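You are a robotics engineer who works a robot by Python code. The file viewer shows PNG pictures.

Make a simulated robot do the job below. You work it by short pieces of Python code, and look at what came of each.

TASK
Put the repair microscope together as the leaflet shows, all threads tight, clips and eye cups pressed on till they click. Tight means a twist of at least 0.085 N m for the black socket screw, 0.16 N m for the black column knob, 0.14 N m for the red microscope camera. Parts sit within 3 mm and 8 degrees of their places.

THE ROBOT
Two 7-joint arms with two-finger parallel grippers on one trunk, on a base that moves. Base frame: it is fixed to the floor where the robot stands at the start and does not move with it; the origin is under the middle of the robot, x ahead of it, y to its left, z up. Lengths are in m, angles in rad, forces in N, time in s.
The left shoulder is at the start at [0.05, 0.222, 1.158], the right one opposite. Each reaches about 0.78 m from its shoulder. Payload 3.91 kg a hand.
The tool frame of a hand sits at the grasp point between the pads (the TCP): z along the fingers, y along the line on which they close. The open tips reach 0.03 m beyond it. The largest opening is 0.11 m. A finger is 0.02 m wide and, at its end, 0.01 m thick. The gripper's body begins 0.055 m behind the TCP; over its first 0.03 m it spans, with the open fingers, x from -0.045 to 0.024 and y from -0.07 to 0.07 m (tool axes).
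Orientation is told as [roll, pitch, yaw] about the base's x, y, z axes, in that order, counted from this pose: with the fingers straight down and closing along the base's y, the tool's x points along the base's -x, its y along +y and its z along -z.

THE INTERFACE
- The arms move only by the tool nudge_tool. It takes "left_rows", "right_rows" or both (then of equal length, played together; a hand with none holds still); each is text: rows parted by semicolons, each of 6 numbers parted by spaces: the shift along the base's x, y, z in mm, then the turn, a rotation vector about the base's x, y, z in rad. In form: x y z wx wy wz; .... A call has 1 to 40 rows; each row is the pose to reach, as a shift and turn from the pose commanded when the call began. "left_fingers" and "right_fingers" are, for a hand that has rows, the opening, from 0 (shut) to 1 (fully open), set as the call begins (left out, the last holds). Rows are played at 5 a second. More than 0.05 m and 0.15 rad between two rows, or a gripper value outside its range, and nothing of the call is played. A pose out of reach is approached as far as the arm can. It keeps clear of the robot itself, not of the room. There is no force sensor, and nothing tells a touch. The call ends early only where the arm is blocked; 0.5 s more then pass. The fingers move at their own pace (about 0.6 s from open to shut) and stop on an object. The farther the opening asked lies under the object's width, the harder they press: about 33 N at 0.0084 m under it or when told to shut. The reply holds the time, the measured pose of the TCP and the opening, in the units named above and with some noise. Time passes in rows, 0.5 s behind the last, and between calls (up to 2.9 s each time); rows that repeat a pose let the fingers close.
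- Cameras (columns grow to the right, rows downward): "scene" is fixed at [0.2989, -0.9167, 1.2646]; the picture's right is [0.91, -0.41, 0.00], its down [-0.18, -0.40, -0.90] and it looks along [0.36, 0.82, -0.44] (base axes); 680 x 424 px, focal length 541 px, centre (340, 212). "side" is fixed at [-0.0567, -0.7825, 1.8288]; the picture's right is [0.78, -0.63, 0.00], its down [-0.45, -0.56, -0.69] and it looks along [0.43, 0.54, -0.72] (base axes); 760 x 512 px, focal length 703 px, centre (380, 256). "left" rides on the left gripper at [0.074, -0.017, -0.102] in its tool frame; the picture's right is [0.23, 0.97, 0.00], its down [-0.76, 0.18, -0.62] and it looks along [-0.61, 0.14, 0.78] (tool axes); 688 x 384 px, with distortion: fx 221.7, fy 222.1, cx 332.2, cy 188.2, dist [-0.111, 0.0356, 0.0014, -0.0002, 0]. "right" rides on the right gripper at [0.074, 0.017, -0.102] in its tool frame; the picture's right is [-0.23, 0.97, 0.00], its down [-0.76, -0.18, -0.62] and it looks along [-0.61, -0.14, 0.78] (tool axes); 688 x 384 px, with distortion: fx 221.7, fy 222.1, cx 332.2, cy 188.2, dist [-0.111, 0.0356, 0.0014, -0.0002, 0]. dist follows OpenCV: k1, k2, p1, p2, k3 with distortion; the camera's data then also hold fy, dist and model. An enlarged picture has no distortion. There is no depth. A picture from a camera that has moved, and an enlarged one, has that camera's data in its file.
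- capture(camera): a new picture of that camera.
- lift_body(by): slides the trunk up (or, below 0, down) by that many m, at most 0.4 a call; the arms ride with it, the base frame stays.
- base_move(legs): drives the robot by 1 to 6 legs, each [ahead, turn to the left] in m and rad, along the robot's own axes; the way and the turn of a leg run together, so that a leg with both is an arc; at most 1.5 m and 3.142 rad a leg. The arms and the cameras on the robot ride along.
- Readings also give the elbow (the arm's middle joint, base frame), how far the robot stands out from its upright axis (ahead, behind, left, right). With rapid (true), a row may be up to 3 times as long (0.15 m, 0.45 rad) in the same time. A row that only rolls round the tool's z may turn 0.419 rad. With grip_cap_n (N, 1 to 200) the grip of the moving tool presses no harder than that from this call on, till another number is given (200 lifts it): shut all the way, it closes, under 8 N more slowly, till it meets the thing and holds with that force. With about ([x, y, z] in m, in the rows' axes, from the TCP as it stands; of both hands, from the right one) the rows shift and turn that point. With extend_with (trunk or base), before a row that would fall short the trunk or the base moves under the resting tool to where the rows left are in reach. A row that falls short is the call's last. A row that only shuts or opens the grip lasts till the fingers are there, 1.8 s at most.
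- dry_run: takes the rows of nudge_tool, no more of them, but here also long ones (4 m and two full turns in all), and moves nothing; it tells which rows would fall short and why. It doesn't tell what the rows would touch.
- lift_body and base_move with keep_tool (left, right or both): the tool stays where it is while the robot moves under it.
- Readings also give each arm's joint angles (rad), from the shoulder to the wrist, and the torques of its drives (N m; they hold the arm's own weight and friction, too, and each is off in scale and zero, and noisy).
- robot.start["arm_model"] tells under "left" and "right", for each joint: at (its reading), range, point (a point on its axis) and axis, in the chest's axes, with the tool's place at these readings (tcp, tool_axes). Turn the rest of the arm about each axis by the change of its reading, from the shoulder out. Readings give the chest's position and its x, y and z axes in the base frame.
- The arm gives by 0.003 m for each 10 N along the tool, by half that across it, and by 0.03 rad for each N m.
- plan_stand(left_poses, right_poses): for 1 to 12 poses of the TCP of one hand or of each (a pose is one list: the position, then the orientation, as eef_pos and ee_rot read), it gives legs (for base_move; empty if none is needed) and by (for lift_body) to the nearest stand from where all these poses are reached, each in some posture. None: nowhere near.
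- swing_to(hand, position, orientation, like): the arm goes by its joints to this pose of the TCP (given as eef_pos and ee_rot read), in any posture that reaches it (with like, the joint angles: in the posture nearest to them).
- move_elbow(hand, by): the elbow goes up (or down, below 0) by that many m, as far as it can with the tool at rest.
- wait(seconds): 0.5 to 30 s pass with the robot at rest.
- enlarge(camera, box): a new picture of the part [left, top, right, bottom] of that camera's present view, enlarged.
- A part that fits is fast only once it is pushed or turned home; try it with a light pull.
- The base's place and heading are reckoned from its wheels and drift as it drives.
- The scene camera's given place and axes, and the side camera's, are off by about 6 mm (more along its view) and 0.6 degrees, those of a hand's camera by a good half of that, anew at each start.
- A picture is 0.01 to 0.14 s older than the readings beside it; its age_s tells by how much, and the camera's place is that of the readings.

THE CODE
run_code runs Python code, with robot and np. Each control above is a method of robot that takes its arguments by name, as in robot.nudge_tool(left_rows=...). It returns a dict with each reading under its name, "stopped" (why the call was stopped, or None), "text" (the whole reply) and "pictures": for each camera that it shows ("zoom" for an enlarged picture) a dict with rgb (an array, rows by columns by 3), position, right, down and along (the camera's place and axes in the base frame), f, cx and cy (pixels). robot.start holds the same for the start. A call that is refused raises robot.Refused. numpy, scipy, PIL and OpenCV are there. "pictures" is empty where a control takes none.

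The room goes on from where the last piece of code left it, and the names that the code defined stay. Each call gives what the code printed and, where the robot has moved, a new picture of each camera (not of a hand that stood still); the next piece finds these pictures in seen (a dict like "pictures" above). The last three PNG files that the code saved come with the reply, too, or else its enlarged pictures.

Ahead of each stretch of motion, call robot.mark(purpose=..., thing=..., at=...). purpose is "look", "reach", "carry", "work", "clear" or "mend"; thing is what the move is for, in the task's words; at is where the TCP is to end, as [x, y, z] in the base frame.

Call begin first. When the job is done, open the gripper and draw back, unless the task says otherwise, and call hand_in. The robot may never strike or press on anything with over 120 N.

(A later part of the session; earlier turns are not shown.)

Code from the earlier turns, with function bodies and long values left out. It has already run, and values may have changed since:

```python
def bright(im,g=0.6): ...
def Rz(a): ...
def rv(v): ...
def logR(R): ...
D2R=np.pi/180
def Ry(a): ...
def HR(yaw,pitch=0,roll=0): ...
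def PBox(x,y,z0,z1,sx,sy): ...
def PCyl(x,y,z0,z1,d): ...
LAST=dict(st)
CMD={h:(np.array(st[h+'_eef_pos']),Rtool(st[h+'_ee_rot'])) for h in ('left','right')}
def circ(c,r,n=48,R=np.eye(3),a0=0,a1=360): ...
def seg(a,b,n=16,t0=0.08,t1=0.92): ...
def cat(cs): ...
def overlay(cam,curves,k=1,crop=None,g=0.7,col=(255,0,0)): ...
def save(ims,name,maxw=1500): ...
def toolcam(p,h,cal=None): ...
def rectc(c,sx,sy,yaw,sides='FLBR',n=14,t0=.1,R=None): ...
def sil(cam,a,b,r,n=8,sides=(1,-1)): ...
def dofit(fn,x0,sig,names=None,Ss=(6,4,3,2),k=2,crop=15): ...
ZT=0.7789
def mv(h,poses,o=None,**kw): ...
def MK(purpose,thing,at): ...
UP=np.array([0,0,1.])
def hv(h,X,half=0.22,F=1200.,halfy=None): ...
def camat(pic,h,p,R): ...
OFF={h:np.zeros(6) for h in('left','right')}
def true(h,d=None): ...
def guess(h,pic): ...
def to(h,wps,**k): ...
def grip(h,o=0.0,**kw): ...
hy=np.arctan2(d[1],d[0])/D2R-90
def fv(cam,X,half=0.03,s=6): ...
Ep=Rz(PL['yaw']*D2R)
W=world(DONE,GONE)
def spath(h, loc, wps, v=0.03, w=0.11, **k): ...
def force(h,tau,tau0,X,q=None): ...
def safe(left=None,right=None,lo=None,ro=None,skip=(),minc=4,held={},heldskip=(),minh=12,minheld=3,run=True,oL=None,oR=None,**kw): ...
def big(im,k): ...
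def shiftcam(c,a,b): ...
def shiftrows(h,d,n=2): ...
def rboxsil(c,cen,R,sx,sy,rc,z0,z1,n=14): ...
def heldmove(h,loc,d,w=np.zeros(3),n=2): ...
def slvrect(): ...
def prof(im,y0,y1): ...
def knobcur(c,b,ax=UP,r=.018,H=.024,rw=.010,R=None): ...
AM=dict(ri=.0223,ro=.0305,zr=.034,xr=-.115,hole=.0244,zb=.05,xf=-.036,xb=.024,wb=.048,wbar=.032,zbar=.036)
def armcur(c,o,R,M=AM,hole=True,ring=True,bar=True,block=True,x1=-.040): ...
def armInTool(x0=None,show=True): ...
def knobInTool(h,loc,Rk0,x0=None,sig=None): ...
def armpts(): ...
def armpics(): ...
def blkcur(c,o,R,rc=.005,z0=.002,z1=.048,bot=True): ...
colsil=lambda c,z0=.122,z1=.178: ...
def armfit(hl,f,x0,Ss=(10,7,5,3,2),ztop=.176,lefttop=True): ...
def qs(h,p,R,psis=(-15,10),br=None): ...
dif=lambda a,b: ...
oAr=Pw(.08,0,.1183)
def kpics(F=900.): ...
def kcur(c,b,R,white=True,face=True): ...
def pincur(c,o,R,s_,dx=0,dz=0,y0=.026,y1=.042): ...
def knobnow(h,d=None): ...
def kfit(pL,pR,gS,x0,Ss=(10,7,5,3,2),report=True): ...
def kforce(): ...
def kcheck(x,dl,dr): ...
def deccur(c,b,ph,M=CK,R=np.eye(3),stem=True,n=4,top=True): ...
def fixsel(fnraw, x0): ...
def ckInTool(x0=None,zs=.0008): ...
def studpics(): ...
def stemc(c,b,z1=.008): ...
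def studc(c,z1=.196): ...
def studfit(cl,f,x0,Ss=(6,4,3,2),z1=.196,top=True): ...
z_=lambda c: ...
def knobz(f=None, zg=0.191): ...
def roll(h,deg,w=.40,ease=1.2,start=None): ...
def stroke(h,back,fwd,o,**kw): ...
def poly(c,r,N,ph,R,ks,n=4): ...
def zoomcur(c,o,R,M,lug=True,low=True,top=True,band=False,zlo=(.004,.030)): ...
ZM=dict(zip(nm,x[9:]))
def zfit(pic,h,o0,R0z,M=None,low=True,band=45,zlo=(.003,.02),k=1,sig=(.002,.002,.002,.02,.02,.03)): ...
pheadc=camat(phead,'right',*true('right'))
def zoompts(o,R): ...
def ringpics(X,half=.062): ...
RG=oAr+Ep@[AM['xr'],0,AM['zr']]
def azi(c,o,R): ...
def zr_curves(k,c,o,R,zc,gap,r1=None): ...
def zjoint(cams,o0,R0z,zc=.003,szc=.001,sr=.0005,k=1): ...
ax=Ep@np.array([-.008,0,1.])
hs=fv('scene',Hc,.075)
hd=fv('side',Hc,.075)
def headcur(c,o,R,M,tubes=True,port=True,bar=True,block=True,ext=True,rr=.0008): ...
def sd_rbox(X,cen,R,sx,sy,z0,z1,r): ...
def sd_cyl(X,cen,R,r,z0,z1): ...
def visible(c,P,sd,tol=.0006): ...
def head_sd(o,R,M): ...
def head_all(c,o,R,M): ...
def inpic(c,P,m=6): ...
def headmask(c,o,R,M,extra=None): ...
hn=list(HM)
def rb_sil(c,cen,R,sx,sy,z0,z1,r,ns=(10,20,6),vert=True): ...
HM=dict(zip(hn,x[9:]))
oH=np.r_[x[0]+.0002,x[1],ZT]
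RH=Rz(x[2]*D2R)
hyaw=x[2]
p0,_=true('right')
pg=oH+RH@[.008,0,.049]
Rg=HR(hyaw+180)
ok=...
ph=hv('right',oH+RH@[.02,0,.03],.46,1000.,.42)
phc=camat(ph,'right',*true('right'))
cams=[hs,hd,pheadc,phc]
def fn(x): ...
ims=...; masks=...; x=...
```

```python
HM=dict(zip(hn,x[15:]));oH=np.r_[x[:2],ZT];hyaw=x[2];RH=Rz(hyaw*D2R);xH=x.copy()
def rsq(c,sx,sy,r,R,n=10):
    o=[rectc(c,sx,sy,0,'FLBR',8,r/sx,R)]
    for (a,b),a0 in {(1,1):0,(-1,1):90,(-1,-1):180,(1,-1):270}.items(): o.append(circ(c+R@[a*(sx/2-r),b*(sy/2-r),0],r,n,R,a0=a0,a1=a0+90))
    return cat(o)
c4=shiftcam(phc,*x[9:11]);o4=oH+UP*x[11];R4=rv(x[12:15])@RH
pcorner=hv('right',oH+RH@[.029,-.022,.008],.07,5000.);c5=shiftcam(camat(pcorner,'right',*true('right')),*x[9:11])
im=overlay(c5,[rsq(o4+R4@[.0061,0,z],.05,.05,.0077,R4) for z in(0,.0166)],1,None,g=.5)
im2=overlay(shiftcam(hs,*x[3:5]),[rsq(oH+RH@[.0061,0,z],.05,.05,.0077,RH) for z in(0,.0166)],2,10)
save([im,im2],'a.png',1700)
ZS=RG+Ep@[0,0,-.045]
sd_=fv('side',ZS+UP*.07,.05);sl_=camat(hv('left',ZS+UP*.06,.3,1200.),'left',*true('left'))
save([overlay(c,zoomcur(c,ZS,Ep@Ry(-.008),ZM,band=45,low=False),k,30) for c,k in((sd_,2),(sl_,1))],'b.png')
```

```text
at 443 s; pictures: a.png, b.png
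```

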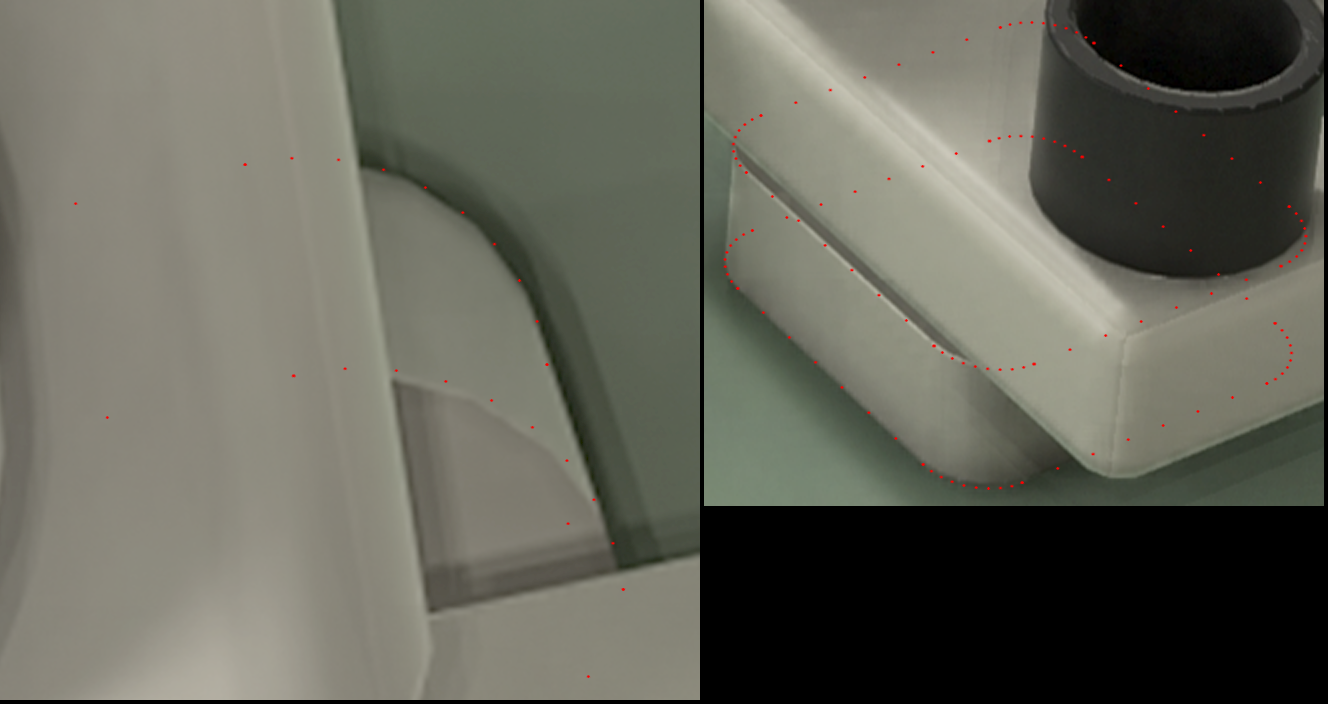

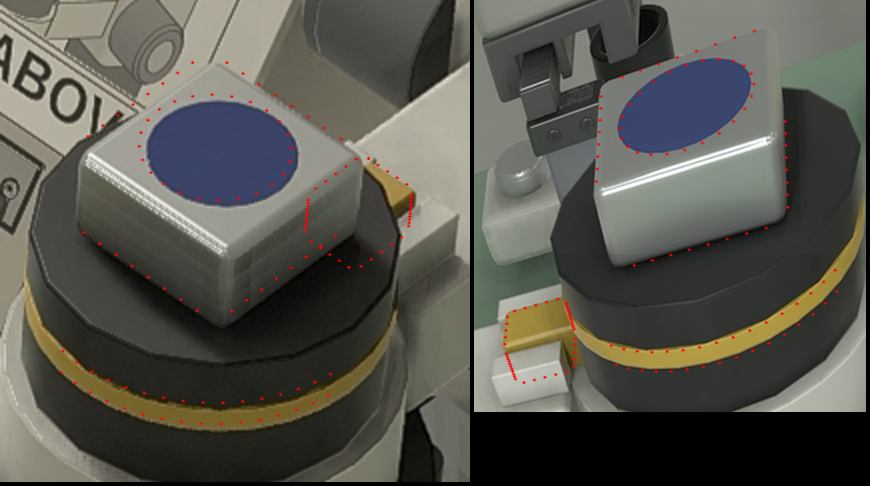

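```python
grip('right',0.)
ph2=hv('right',oH+RH@[.02,0,.03],.46,1000.,.42);OFF['right']=guess('right',ph2)
def headfit(pic,h,o0,R0h,sig=(.002,.002,.002,.015,.015,.015),k=1,Ss=(12,8,6,4,3,2)):
    c=toolcam(pic,h);m=headmask(c,o0,R0h,HM)
    def fn(x):
        P,T,v=head_all(c,o0+x[:3],rv(x[3:6])@R0h,HM);return [(c,(P[m],T[m]))]
    x,ims=dofit(fn,np.zeros(6),sig,'x y z rx ry rz',Ss=Ss,k=k);return o0+x[:3],rv(x[3:6])@R0h,ims
p,R=true('right');hl0,Rh0,ims=headfit(ph2,'right',(oH-p)@R,R.T@RH,sig=(.002,.002,.001,.005,.005,.015))
sloc=hl0+Rh0@[.006,0,0];print(sloc,Rh0)
def headpts(o,R):
    Q=[[a,b,z] for a in(-.02,.005,.026) for b in(-.048,-.025,0,.025,.048) for z in(.017,.04)]+[[a,b,z] for a in(.045,.064) for b in(-.019,0,.019) for z in(.017,.04)]+[[a,b,0] for a in(-.019,-.007,.006,.019,.031) for b in(-.025,-.012,0,.012,.025)]
    return o+np.array(Q)@R.T
hp=headpts(hl0,Rh0)
SQ=ZS+Ep@Ry(-.008)@[0,0,ZM['z3']-.0008];RZs=Ep@Rz(.005)@Ry(-.008)
if .092<LAST['right_opening']<.099:
    for k_ in('head','head2','tube1','tube2'): W.pop(k_,None)
    Rt=RZs@Rh0.T;S=SQ+UP*.006;b=p+R@sloc
    MK('carry','head',S-Rt@sloc)
    rows=spath('right',sloc,[(b+UP*.07,R),(np.array([.635,-.36,S[2]+.012]),Rt),(S+np.array([.002,-.04,.022]),Rt),(S+UP*.014,Rt),(S,Rt)],v=.032)
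    ok=safe(right=rows,held={'right':hp},heldskip=('table',))
print(list(W));print(LAST['right_joint angles'],LAST['right_elbow'])
```

```text
t=444.1 right pos [ 0.6699 -0.4315  0.8263] err mm [-0.3  1.1 -1. ] mrad [-0.  2.  4.] open 0.0958 q [ 1.42  1.07 -1.82  1.56  1.5  -1.19 -2.71] tau [9.46, 1.57, 5.99, 1.12, 0.1, 0.01, 0.03]
{'inl': 0.82, 'rms': 0.41} x=-0.0001 y=-0.0005 z=-0.0007 rx=0.0029 ry=-0.0052 rz=0.0007
[-0.0026 -0.0002  0.0469] [[ 1.      0.0029  0.0004]
 [ 0.0029 -1.      0.0053]
 [ 0.0004 -0.0053 -1.    ]]
right 17 rows; clear 35.4 ('finger', 'eye2p') row 0.5; held (5.5, 'A_zsq', 17.0); 
hands 77 row 17; every row is in reach
t=447.9 right pos [ 0.5936 -0.1709  1.0432] err mm [ 1.3  2.2 -0.6] mrad [ 1. -4. -1.] open 0.0958 q [ 1.83  0.62 -1.61  2.    1.8  -1.59 -1.84] tau [10.9, 0.61, 7.29, -0.46, 0.1, 0.0, 0.09]
['table', 'wall', 'leaf', 'plate', 'A_mat', 'A_clipL', 'A_clipR', 'A_bladeL', 'A_bladeR', 'A_foot', 'A_column', 'A_stud', 'eye1', 'red', 'cup1', 'cup2', 'block', 'eye2p', 'A_scrR', 'A_scrL', 'key', 'A_sleeve', 'A_armblk', 'A_armbar', 'A_armring', 'A_knobL', 'A_knobR', 'A_cknob', 'A_zoom', 'A_zsq']
[1.831, 0.62, -1.607, 1.998, 1.798, -1.59, -1.843] [0.5182, -0.4514, 1.2233]
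at 448 s; pictures: scene, right, side, 1843_zoom.png, 1844_zoom.png, 1845_zoom.png
```

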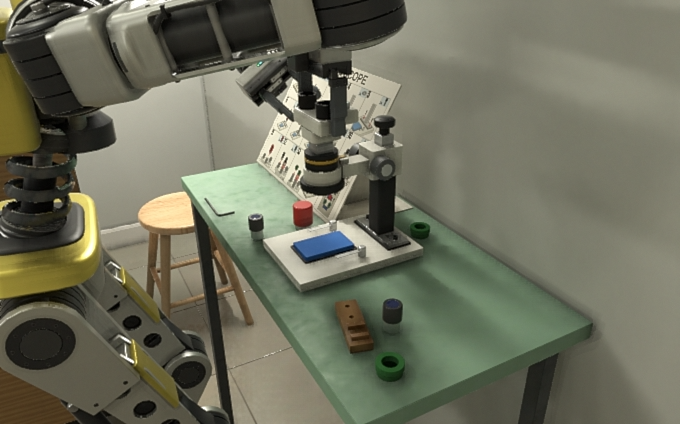

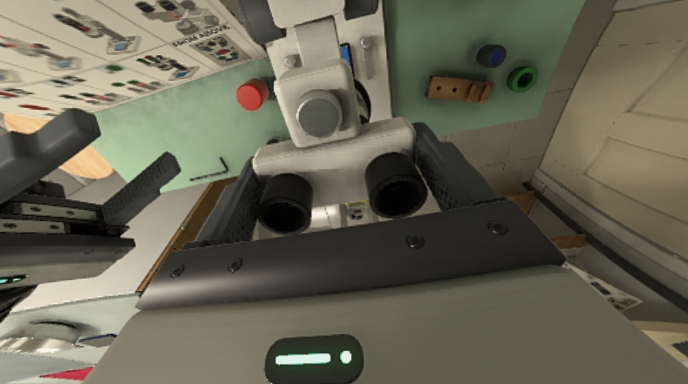

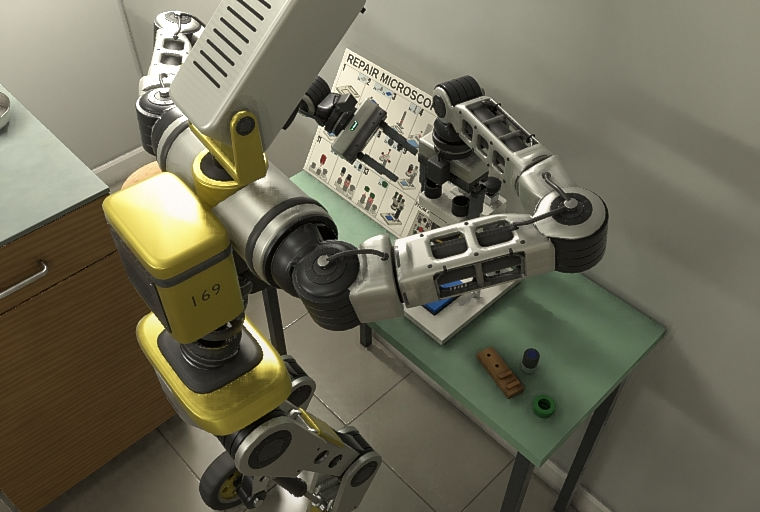

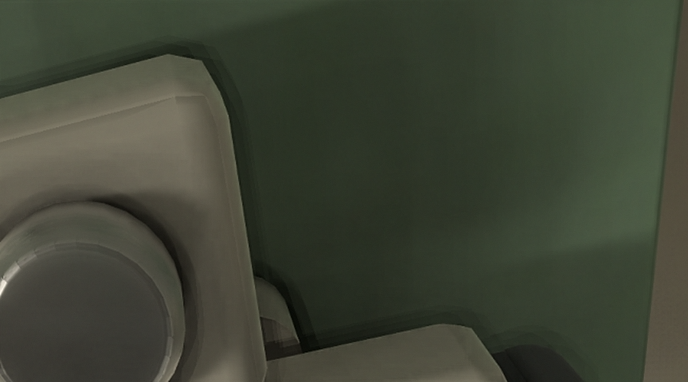

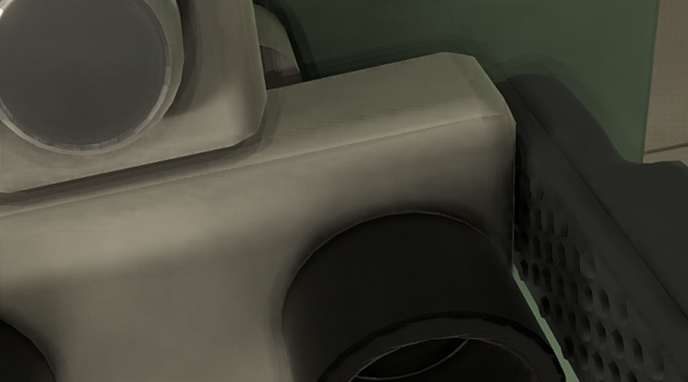

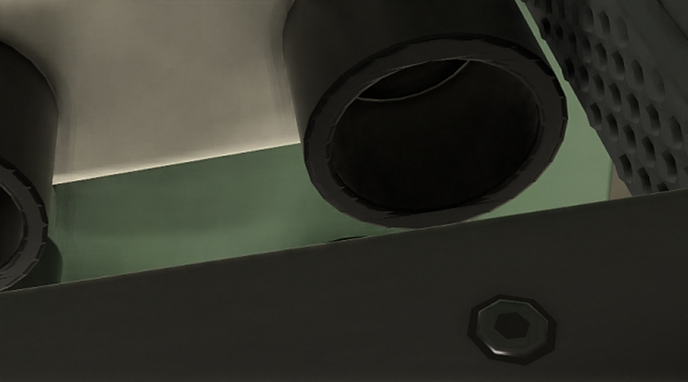

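```python
def headpics():
    X=SQ+Ep@[.005,0,.008]
    s=fv('scene',X,.07);l=hv('left',X,.42,1000.);r=hv('right',SQ+Ep@[.03,0,.02],.48,1000.,.5);OFF['right']=guess('right',r)
    d=fv('side',X+UP*.03,.07)
    return s,camat(l,'left',*true('left')),camat(r,'right',*true('right')),d,r
cs,cl,cr,cd,rawr=headpics()
p,R=true('right');oh=p+R@hl0;Rh=R@Rh0;print((p+R@sloc-SQ)@Ep,logR(RZs.T@Rh))
def hc_(c,o,R):
    P,T,v=head_all(c,o,R,HM);m=headmask(c,o,R,HM);return P[m],T[m]
ims=[overlay(c,[hc_(c,oh,Rh)]+zoomcur(c,ZS,RZs,ZM,band=45,low=False)+armcur(c,oAr,Ep,hole=False),k,None) for c,k in ((cs,1.5),(cl,1),(cr,1),(cd,1.5))]
save(ims[:2],'a.png',1700);save(ims[2:3],'b.png');save(ims[3:],'c.png')
```

```text
[0.0022 0.0004 0.0052] [ 0.0003 -0.006  -0.0061]
at 448 s; pictures: a.png, b.png, c.png
```

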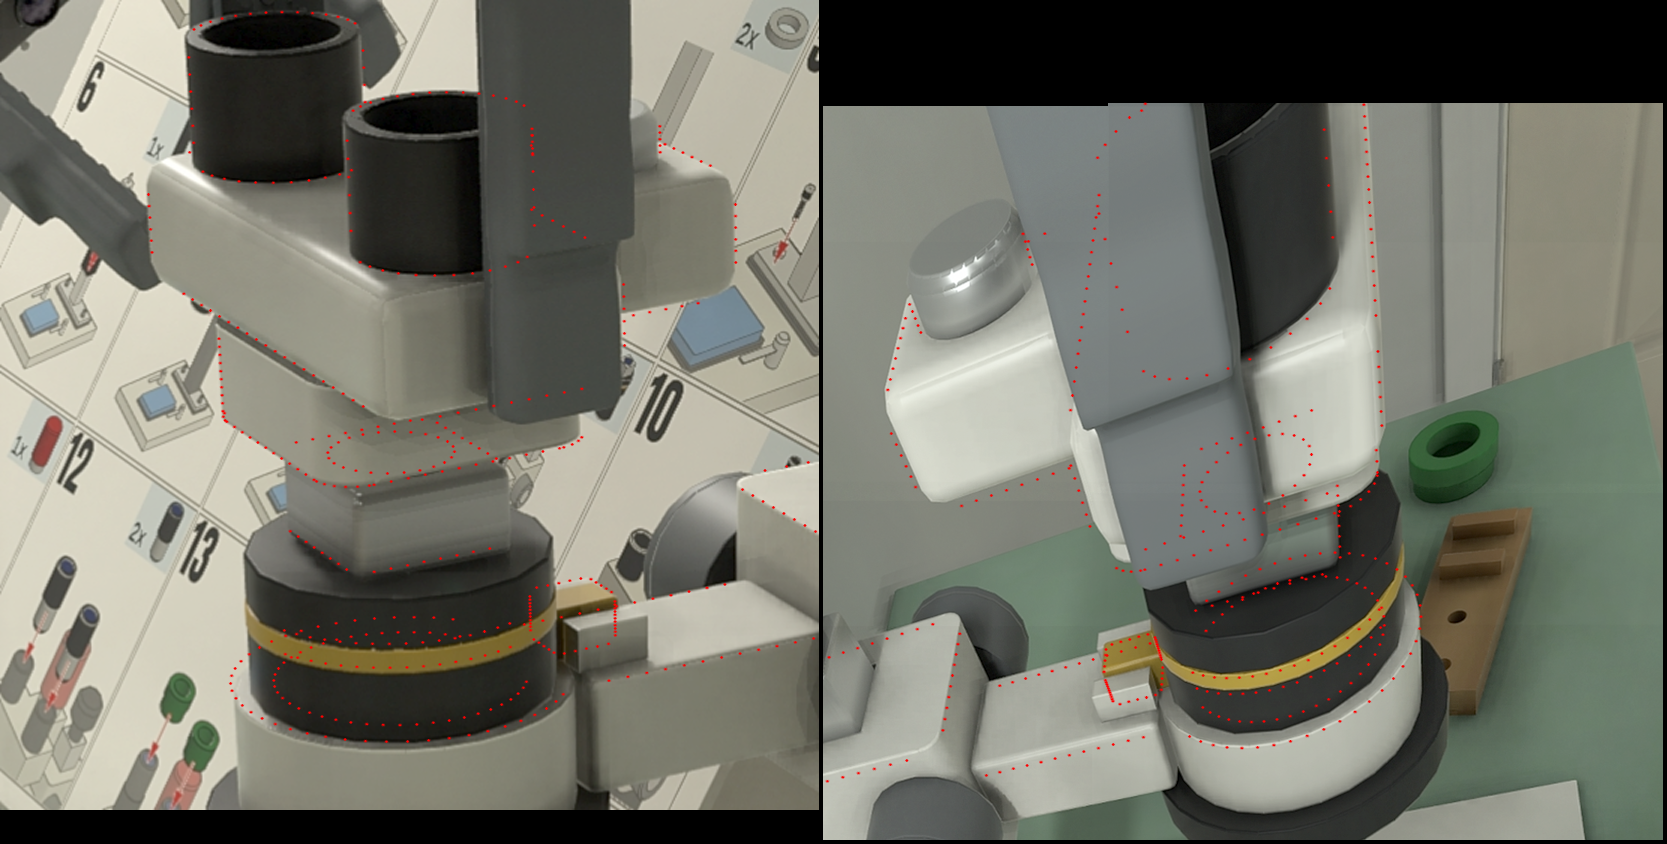

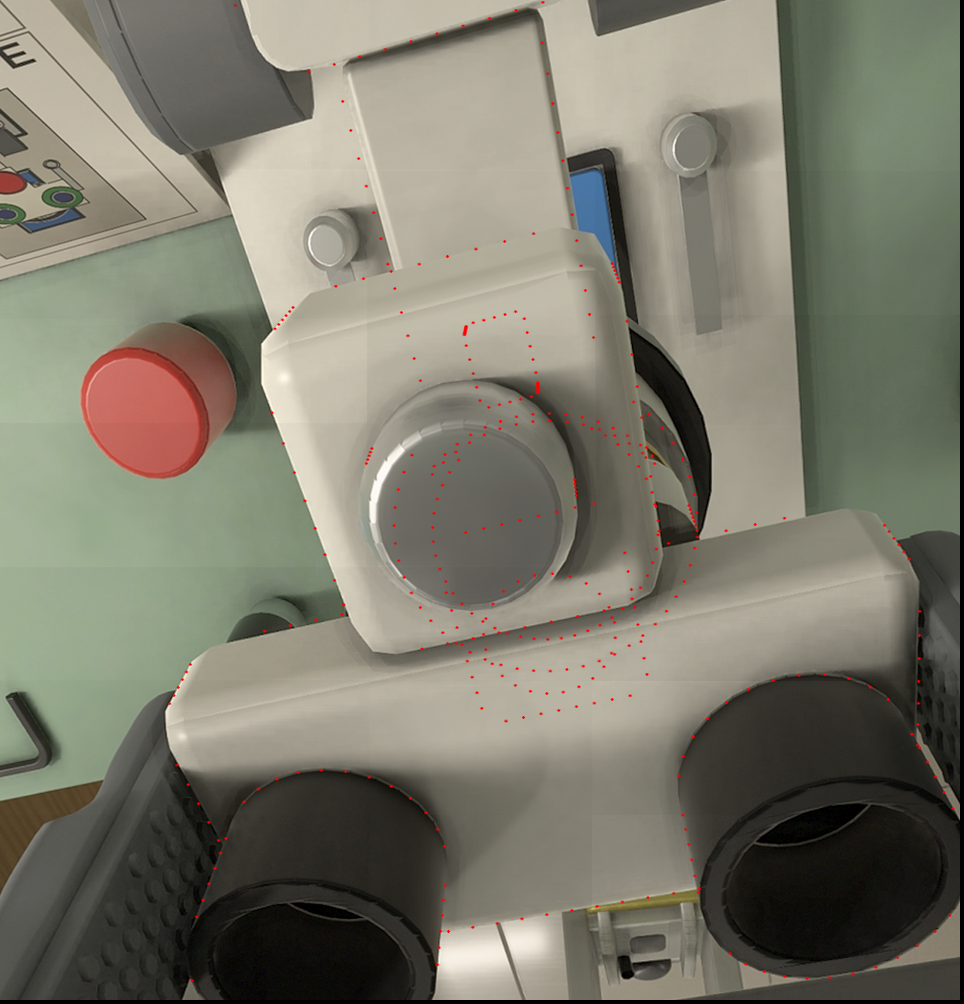

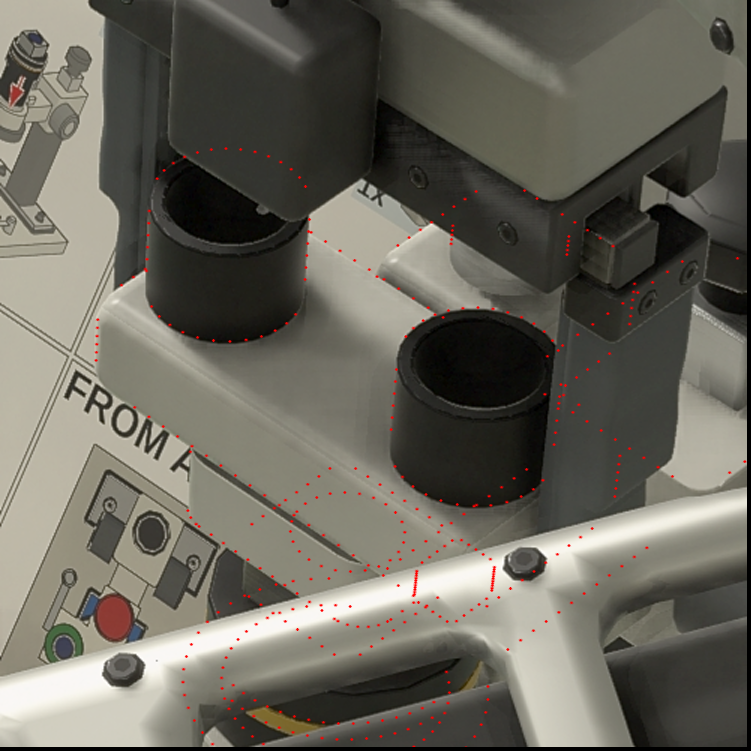

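```python
def finger_sd(h,o=None):
    p,R=true(h);o=LAST[h+'_opening'] if o is None else o
    return lambda X:np.min([sd_rbox(X,p+R@[0,s_*(o/2+.0056),0],R,.0225,.0125,0,.0315,.0005) for s_ in(1,-1)]+[sd_rbox(X,p+R@[0,s_*(o/2+.0078),0],R,.026,.017,-.056,.002,.0005) for s_ in(1,-1)]+[sd_rbox(X,p+R@[-.01,0,0],R,.07,.145,-.12,-.054,.001)],0)
def stand_sd(X):
    return np.min([sd_cyl(X,ZS,RZs,.0266,.045,ZM['z2']),sd_rbox(X,ZS,RZs,ZM['s'],ZM['s'],ZM['z2']-.003,ZM['z3'],.0025),sd_cyl(X,RG,Ep,AM['ro']-.0002,-.022,-.0005),sd_rbox(X,oAr+Ep@[-.06,0,0],Ep,.052,.0315,.012,.032,.002),sd_rbox(X,oAr+Ep@[-.079,0,0],Ep,.014,.023,.03,.040,.0005),sd_rbox(X,oAr+Ep@[-.006,0,0],Ep,.06,.048,0,.0497,.003)],0)
def stand_all(c):
    P=lambda x,y,z:ZS+RZs@[x,y,z];a=azi(c,ZS,RZs);cp=RZs.T@(c['position']-ZS);cs=[]
    for z in (ZM['zb0'],ZM['zb1']): cs+=[circ(P(0,0,z),ZM['rb'],20,RZs,a0=a-65,a1=a+65)]
    cs+=[rectc(P(0,0,ZM['z2']),ZM['s'],ZM['s'],0,sd_,10,.15,RZs) for sd_,v in(('F',cp[0]<-.015),('B',cp[0]>.015),('L',cp[1]>.015),('R',cp[1]<-.015)) if v]
    cs+=rboxsil(c,P(0,0,0),RZs,ZM['s'],ZM['s'],.0025,ZM['z2']+.002,ZM['z3']-.003,8)
    cs+=[sil(c,RG-UP*.002,RG-UP*.016,AM['ro'],8)]
    cs+=[seg(oAr+Ep@[-.070,s_*AM['wbar']/2,AM['zbar']-.0005],oAr+Ep@[-.040,s_*AM['wbar']/2,AM['zbar']-.0005],14,0,1) for s_ in(1,-1) if s_*cp[1]<.03]
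    if cp[2]>.18 and abs(cp[1])<.03: cs+=[circ(RG-UP*.0003,AM['ro'],14,Ep,a0=-88,a1=-40),rectc(oAr+Ep@[-.006,0,AM['zb']-.0002],AM['xb']-AM['xf'],AM['wb'],0,'F',12,.15,Ep)]
    return cat(cs)
def hjoint(cams,o0,R0h,k=1,fing=True,sig=(.002,.002,.001,.006,.006,.008)):
    fs=finger_sd('right') if fing else (lambda X:np.ones(X.shape[:-1]));hsd=head_sd(o0,R0h,HM);ms=[];cu=[]
    for c in cams:
        m=headmask(c,o0,R0h,HM,extra=lambda X:np.minimum(fs(X)-.0012,stand_sd(X)));P,T=stand_all(c)
        m2=visible(c,P,lambda X:np.min([fs(X)-.0012,hsd(X)-.0016,stand_sd(X)],0))&inpic(c,P);ms.append(m);cu.append((P[m2],T[m2]))
    S0_=o0+R0h@[.006,0,0]
    def pose(x): R=rv(Ep@x[3:6])@R0h;return S0_+Ep@x[:3]-R@[.006,0,0],R
    def fn(x):
        o,R=pose(x);out=[]
        for i,c in enumerate(cams):
            c=shiftcam(c,*x[6+2*i:8+2*i]);P,T,v=head_all(c,o,R,HM);out.append((c,cat([(P[ms[i]],T[ms[i]]),cu[i]])))
        return out
    x,ims=dofit(fn,np.zeros(6+2*len(cams)),list(sig)+[.001]*2*len(cams),'x y z rx ry rz a b c d e f',Ss=(10,7,5,3,2),k=k)
    o,R=pose(x);print('socket rel. square top mm',np.round((o+R@[.006,0,0]-SQ)@Ep*1000,2),'mrad',np.round(logR(RZs.T@R)*1000,1))
    return o,R,x,ims
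oh1,Rh1,xx,ims=hjoint([cs,cl,cr],oh,Rh)
save([big(ims[0],1.5),ims[1]],'a.png',1700);save(ims[2:],'b.png')
```

```text
{'inl': 0.73, 'rms': 0.45} x=-0.0009 y=0.0006 z=0.0010 rx=-0.0016 ry=-0.0005 rz=-0.0003 a=-0.0008 b=-0.0008 c=0.0004 d=0.0009 e=-0.0004 f=0.0015
socket rel. square top mm [1.22 1.01 6.15] mrad [-1.3 -6.6 -6.3]
at 448 s; pictures: a.png, b.png
```

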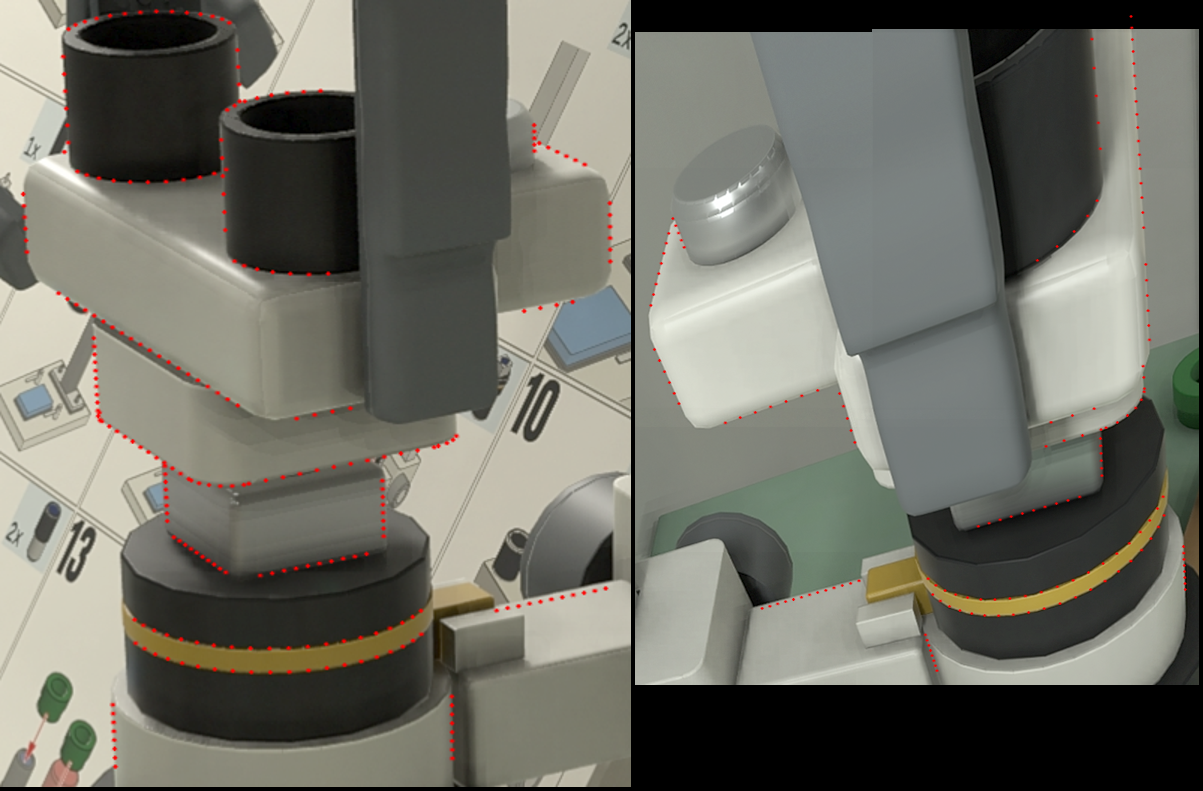

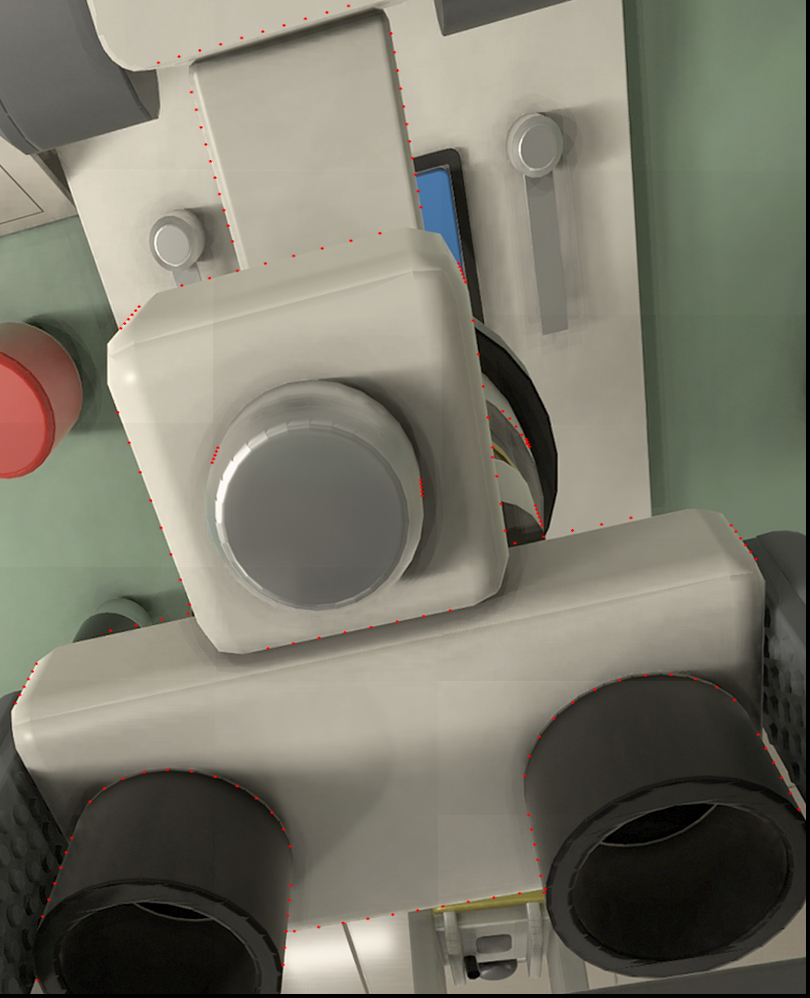

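```python
p,R=true('right');hl0=(oh1-p)@R;Rh0=R.T@Rh1;sloc=hl0+Rh0@[.006,0,0]
MK('carry','head',p-UP*.021)
mv('right',heldmove('right',sloc,Ep@[-.0010,-.0005,-.0050],Ep@[.001,.005,.004],2))
cs,cl,cr,cd,rawr=headpics();p,R=true('right')
oh1,Rh1,xx,ims=hjoint([cs,cl,cr],p+R@hl0,R@Rh0)
save([big(ims[0],1.5),ims[1]],'a.png',1700)
```

```text
t=448.6 right pos [ 0.5928 -0.1725  1.0395] err mm [1.2 1.2 0.7] mrad [ 3. -1.  1.] open 0.0958 q [ 1.82  0.63 -1.61  2.    1.79 -1.58 -1.86] tau [10.76, -0.18, 7.01, -0.52, 0.03, 0.04, 0.14]
{'inl': 0.65, 'rms': 0.45} x=0.0006 y=-0.0000 z=-0.0013 rx=-0.0029 ry=0.0009 rz=0.0024 a=-0.0007 b=-0.0009 c=0.0002 d=0.0008 e=-0.0007 f=0.0003
socket rel. square top mm [0.05 0.2  1.84] mrad [-0.6  2.9  2.4]
at 449 s; pictures: scene, right, side, a.png
```

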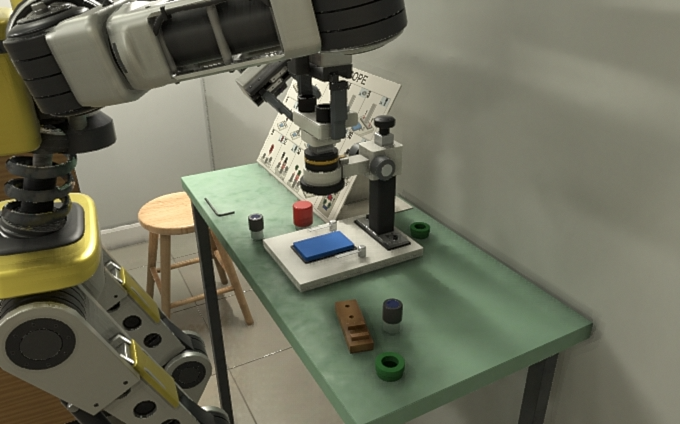

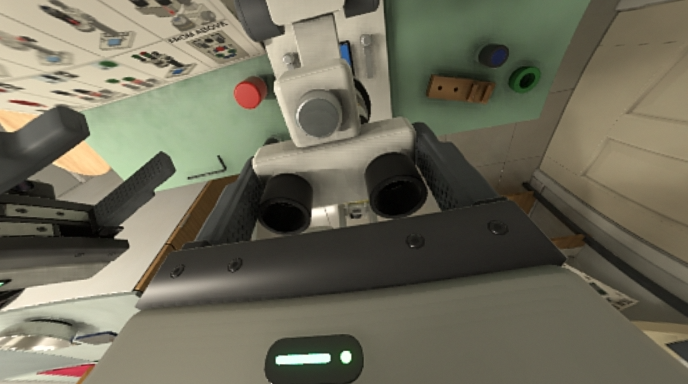

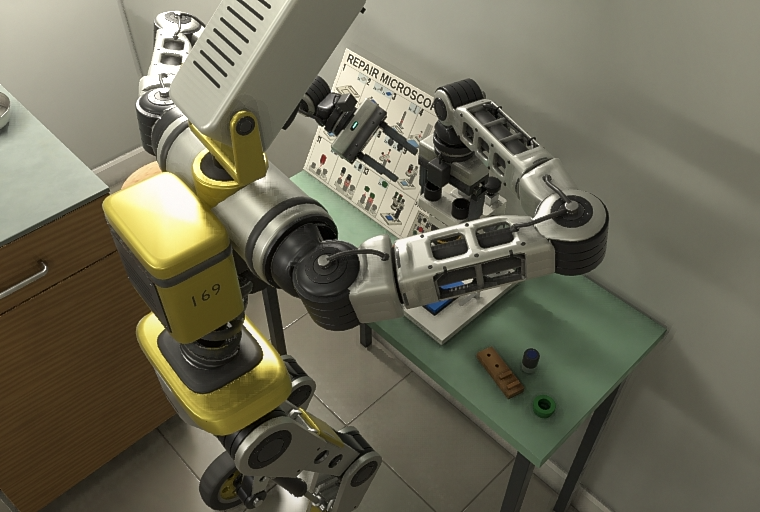

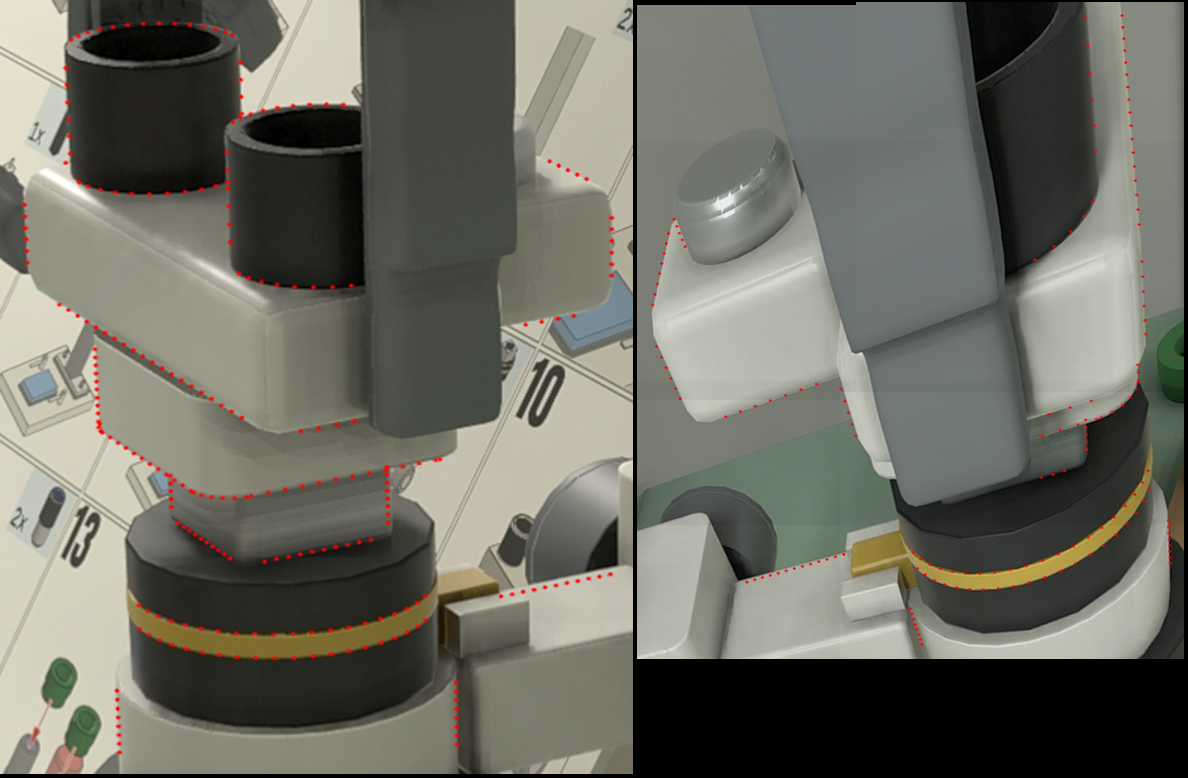

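```python
p,R=true('right');hl0=(oh1-p)@R;Rh0=R.T@Rh1;sloc=hl0+Rh0@[.006,0,0];tau0=np.array(LAST['right_joint torques'])
mv('right',shiftrows('right',-ax*.0052,2))
print(force('right',LAST['right_joint torques'],tau0,SQ)[0])
cs=fv('scene',SQ+Ep@[.005,0,.008],.07);p,R=true('right')
oh2,Rh2,xx,ims=hjoint([cs],p+R@hl0,R@Rh0,sig=(.0005,.0005,.003,.003,.003,.003))
save([big(ims[0],1.5)],'a.png',1700)
```

```text
t=449.3 right pos [ 0.593  -0.1732  1.0345] err mm [1.4 0.5 0.9] mrad [ 3. -0.  1.] open 0.0958 q [ 1.81  0.63 -1.62  2.    1.78 -1.58 -1.85] tau [10.85, 0.69, 7.15, -0.23, 0.02, 0.08, 0.11]
[ 0.0062  0.0524 -0.3802]
{'inl': 0.82, 'rms': 0.4} x=0.0001 y=0.0001 z=-0.0004 rx=-0.0000 ry=-0.0009 rz=-0.0006 a=-0.0008 b=-0.0010
socket rel. square top mm [ 0.2   0.32 -3.73] mrad [-0.6  1.9  1.9]
at 449 s; pictures: scene, right, side, a.png
```

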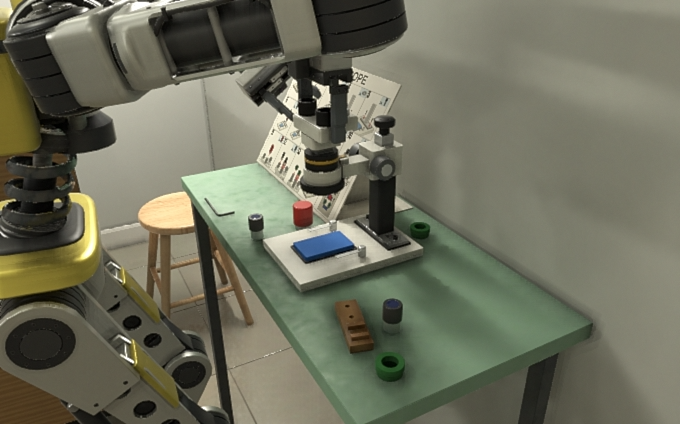

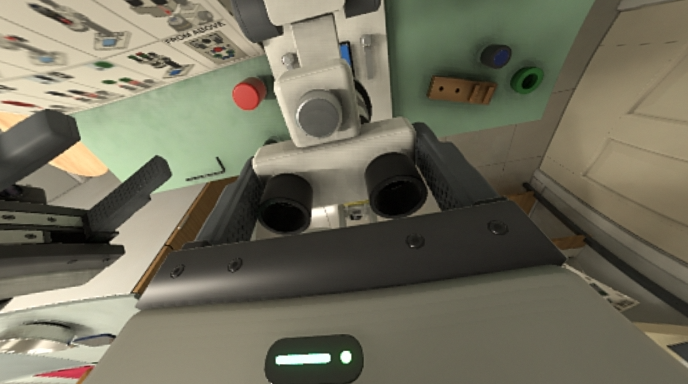

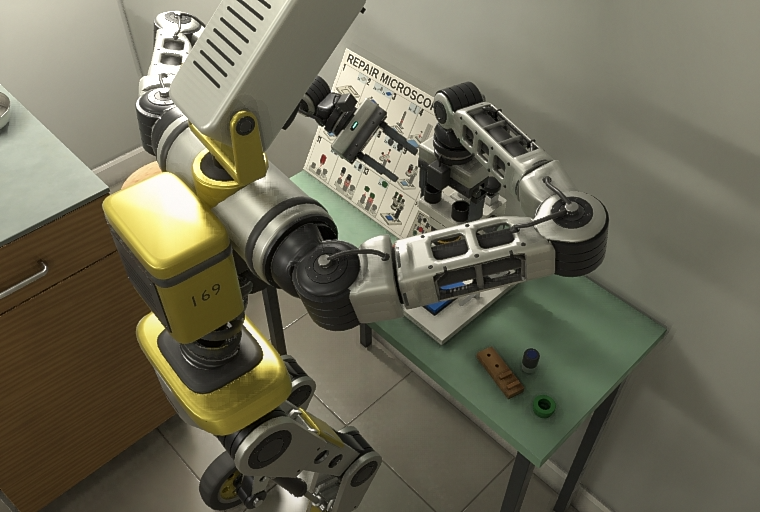

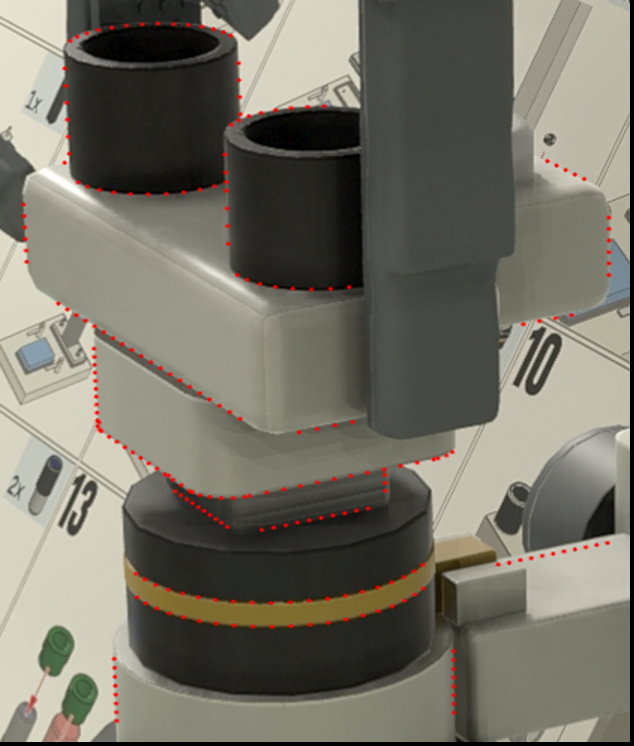

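```python
p0c,R0c=CMD['right']
mv('right',[(p0c-ax*d,R0c) for d in (.005,.0095,.0122)])
print(force('right',LAST['right_joint torques'],tau0,SQ)[0])
cs,cl,cr,cd,rawr=headpics();p,R=true('right')
oh2,Rh2,xx,ims=hjoint([cs,cl],p+R@hl0,R@Rh0,sig=(.001,.001,.003,.005,.005,.005))
save([big(bright(cs['rgb']),1.5),ims[1]],'a.png',1700)
```

```text
t=450.1 right pos [ 0.5922 -0.1727  1.0215] err mm [0.5 1.  0.1] mrad [ 3. -1.  1.] open 0.0958 q [ 1.79  0.63 -1.63  2.01  1.75 -1.56 -1.85] tau [10.44, 0.29, 6.69, 0.04, 0.01, -0.01, 0.12]
[0.1897 0.3249 1.0274]
{'inl': 0.78, 'rms': 0.42} x=0.0011 y=0.0004 z=0.0006 rx=-0.0003 ry=-0.0006 rz=0.0007 a=-0.0008 b=-0.0009 c=0.0003 d=0.0009
socket rel. square top mm [  0.16   0.42 -15.29] mrad [-0.   1.7  3.7]
at 450 s; pictures: scene, right, side, a.png
```

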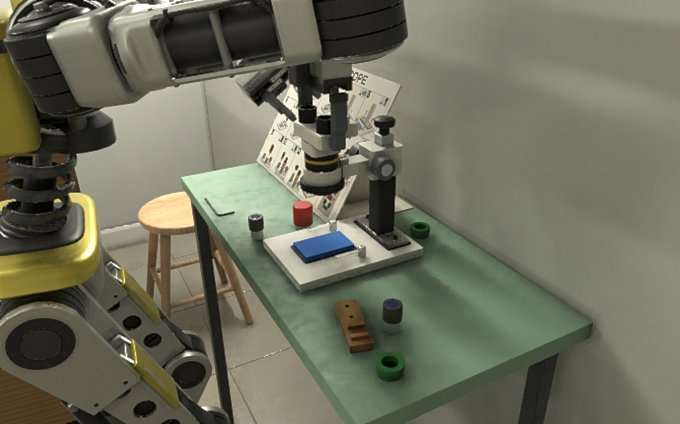

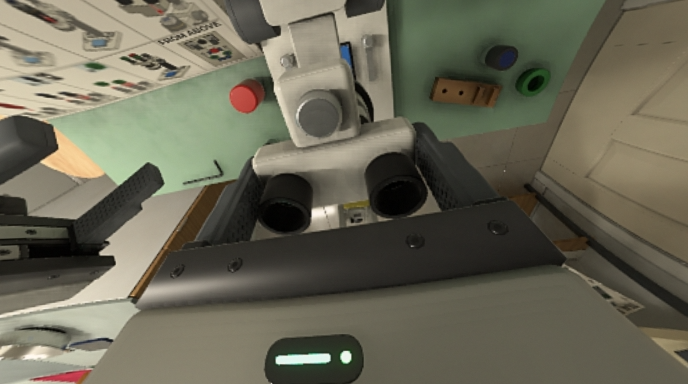

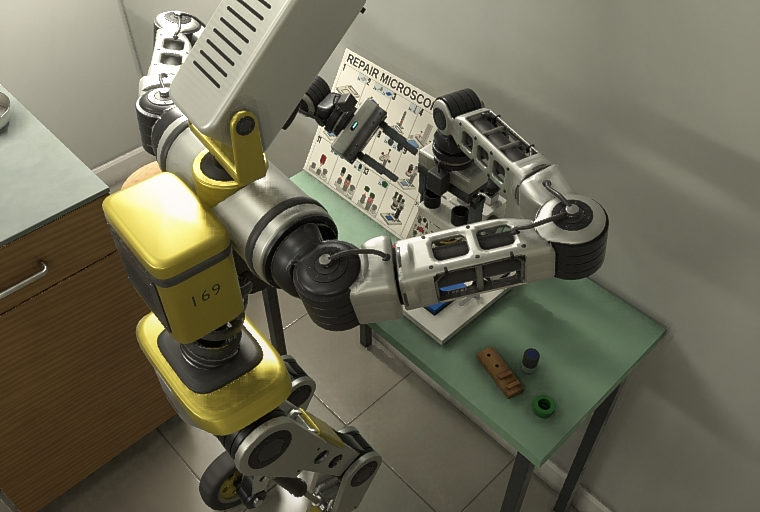

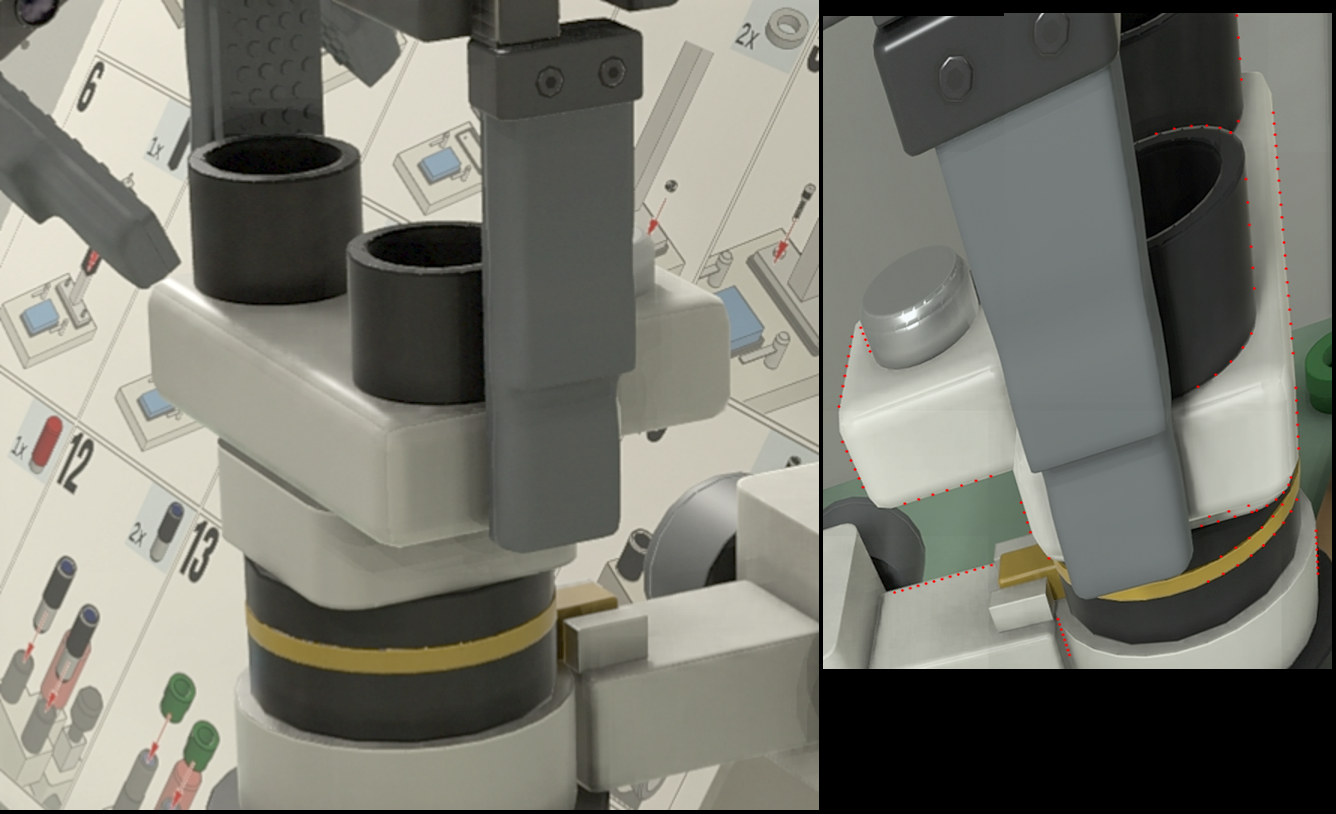

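```python
RC=np.array([.597,-.052,.805])
rs=fv('scene',RC,.04);rr_=camat(hv('right',RC,.13,2400.),'right',*true('right'));rl_=camat(hv('left',RC,.16,2000.),'left',*true('left'))
save([big(bright(rs['rgb']),2),bright(rr_['rgb']),bright(rl_['rgb'])],'a.png',1900)
print(true('left'),W['leaf'],W['red'],W['eye1'],W['eye2p'])
```

```text
(array([ 0.6075, -0.0084,  1.0186]), array([[-0.4468, -0.8193,  0.3594],
       [-0.5363, -0.0762, -0.8405],
       [ 0.716 , -0.5683, -0.4053]])) {'k': 'box', 'p': array([0.6968, 0.1198, 0.9066]), 'R': array([[ 0.8621, -0.0809,  0.5003],
       [ 0.0682,  0.9967,  0.0436],
       [-0.5022, -0.0035,  0.8647]]), 'h': array([0.003, 0.201, 0.147])} {'k': 'cyl', 'p': array([ 0.5972, -0.052 ,  0.8023]), 'R': array([[1., 0., 0.],
       [0., 1., 0.],
       [0., 0., 1.]]), 'h': array([0.018 , 0.0233])} {'k': 'cyl', 'p': array([ 0.5047, -0.0574,  0.8011]), 'R': array([[1., 0., 0.],
       [0., 1., 0.],
       [0., 0., 1.]]), 'h': array([0.013 , 0.0222])} {'k': 'cyl', 'p': array([ 0.606 , -0.392 ,  0.8011]), 'R': array([[1., 0., 0.],
       [0., 1., 0.],
       [0., 0., 1.]]), 'h': array([0.0138, 0.0222])}
at 450 s; pictures: a.png
```

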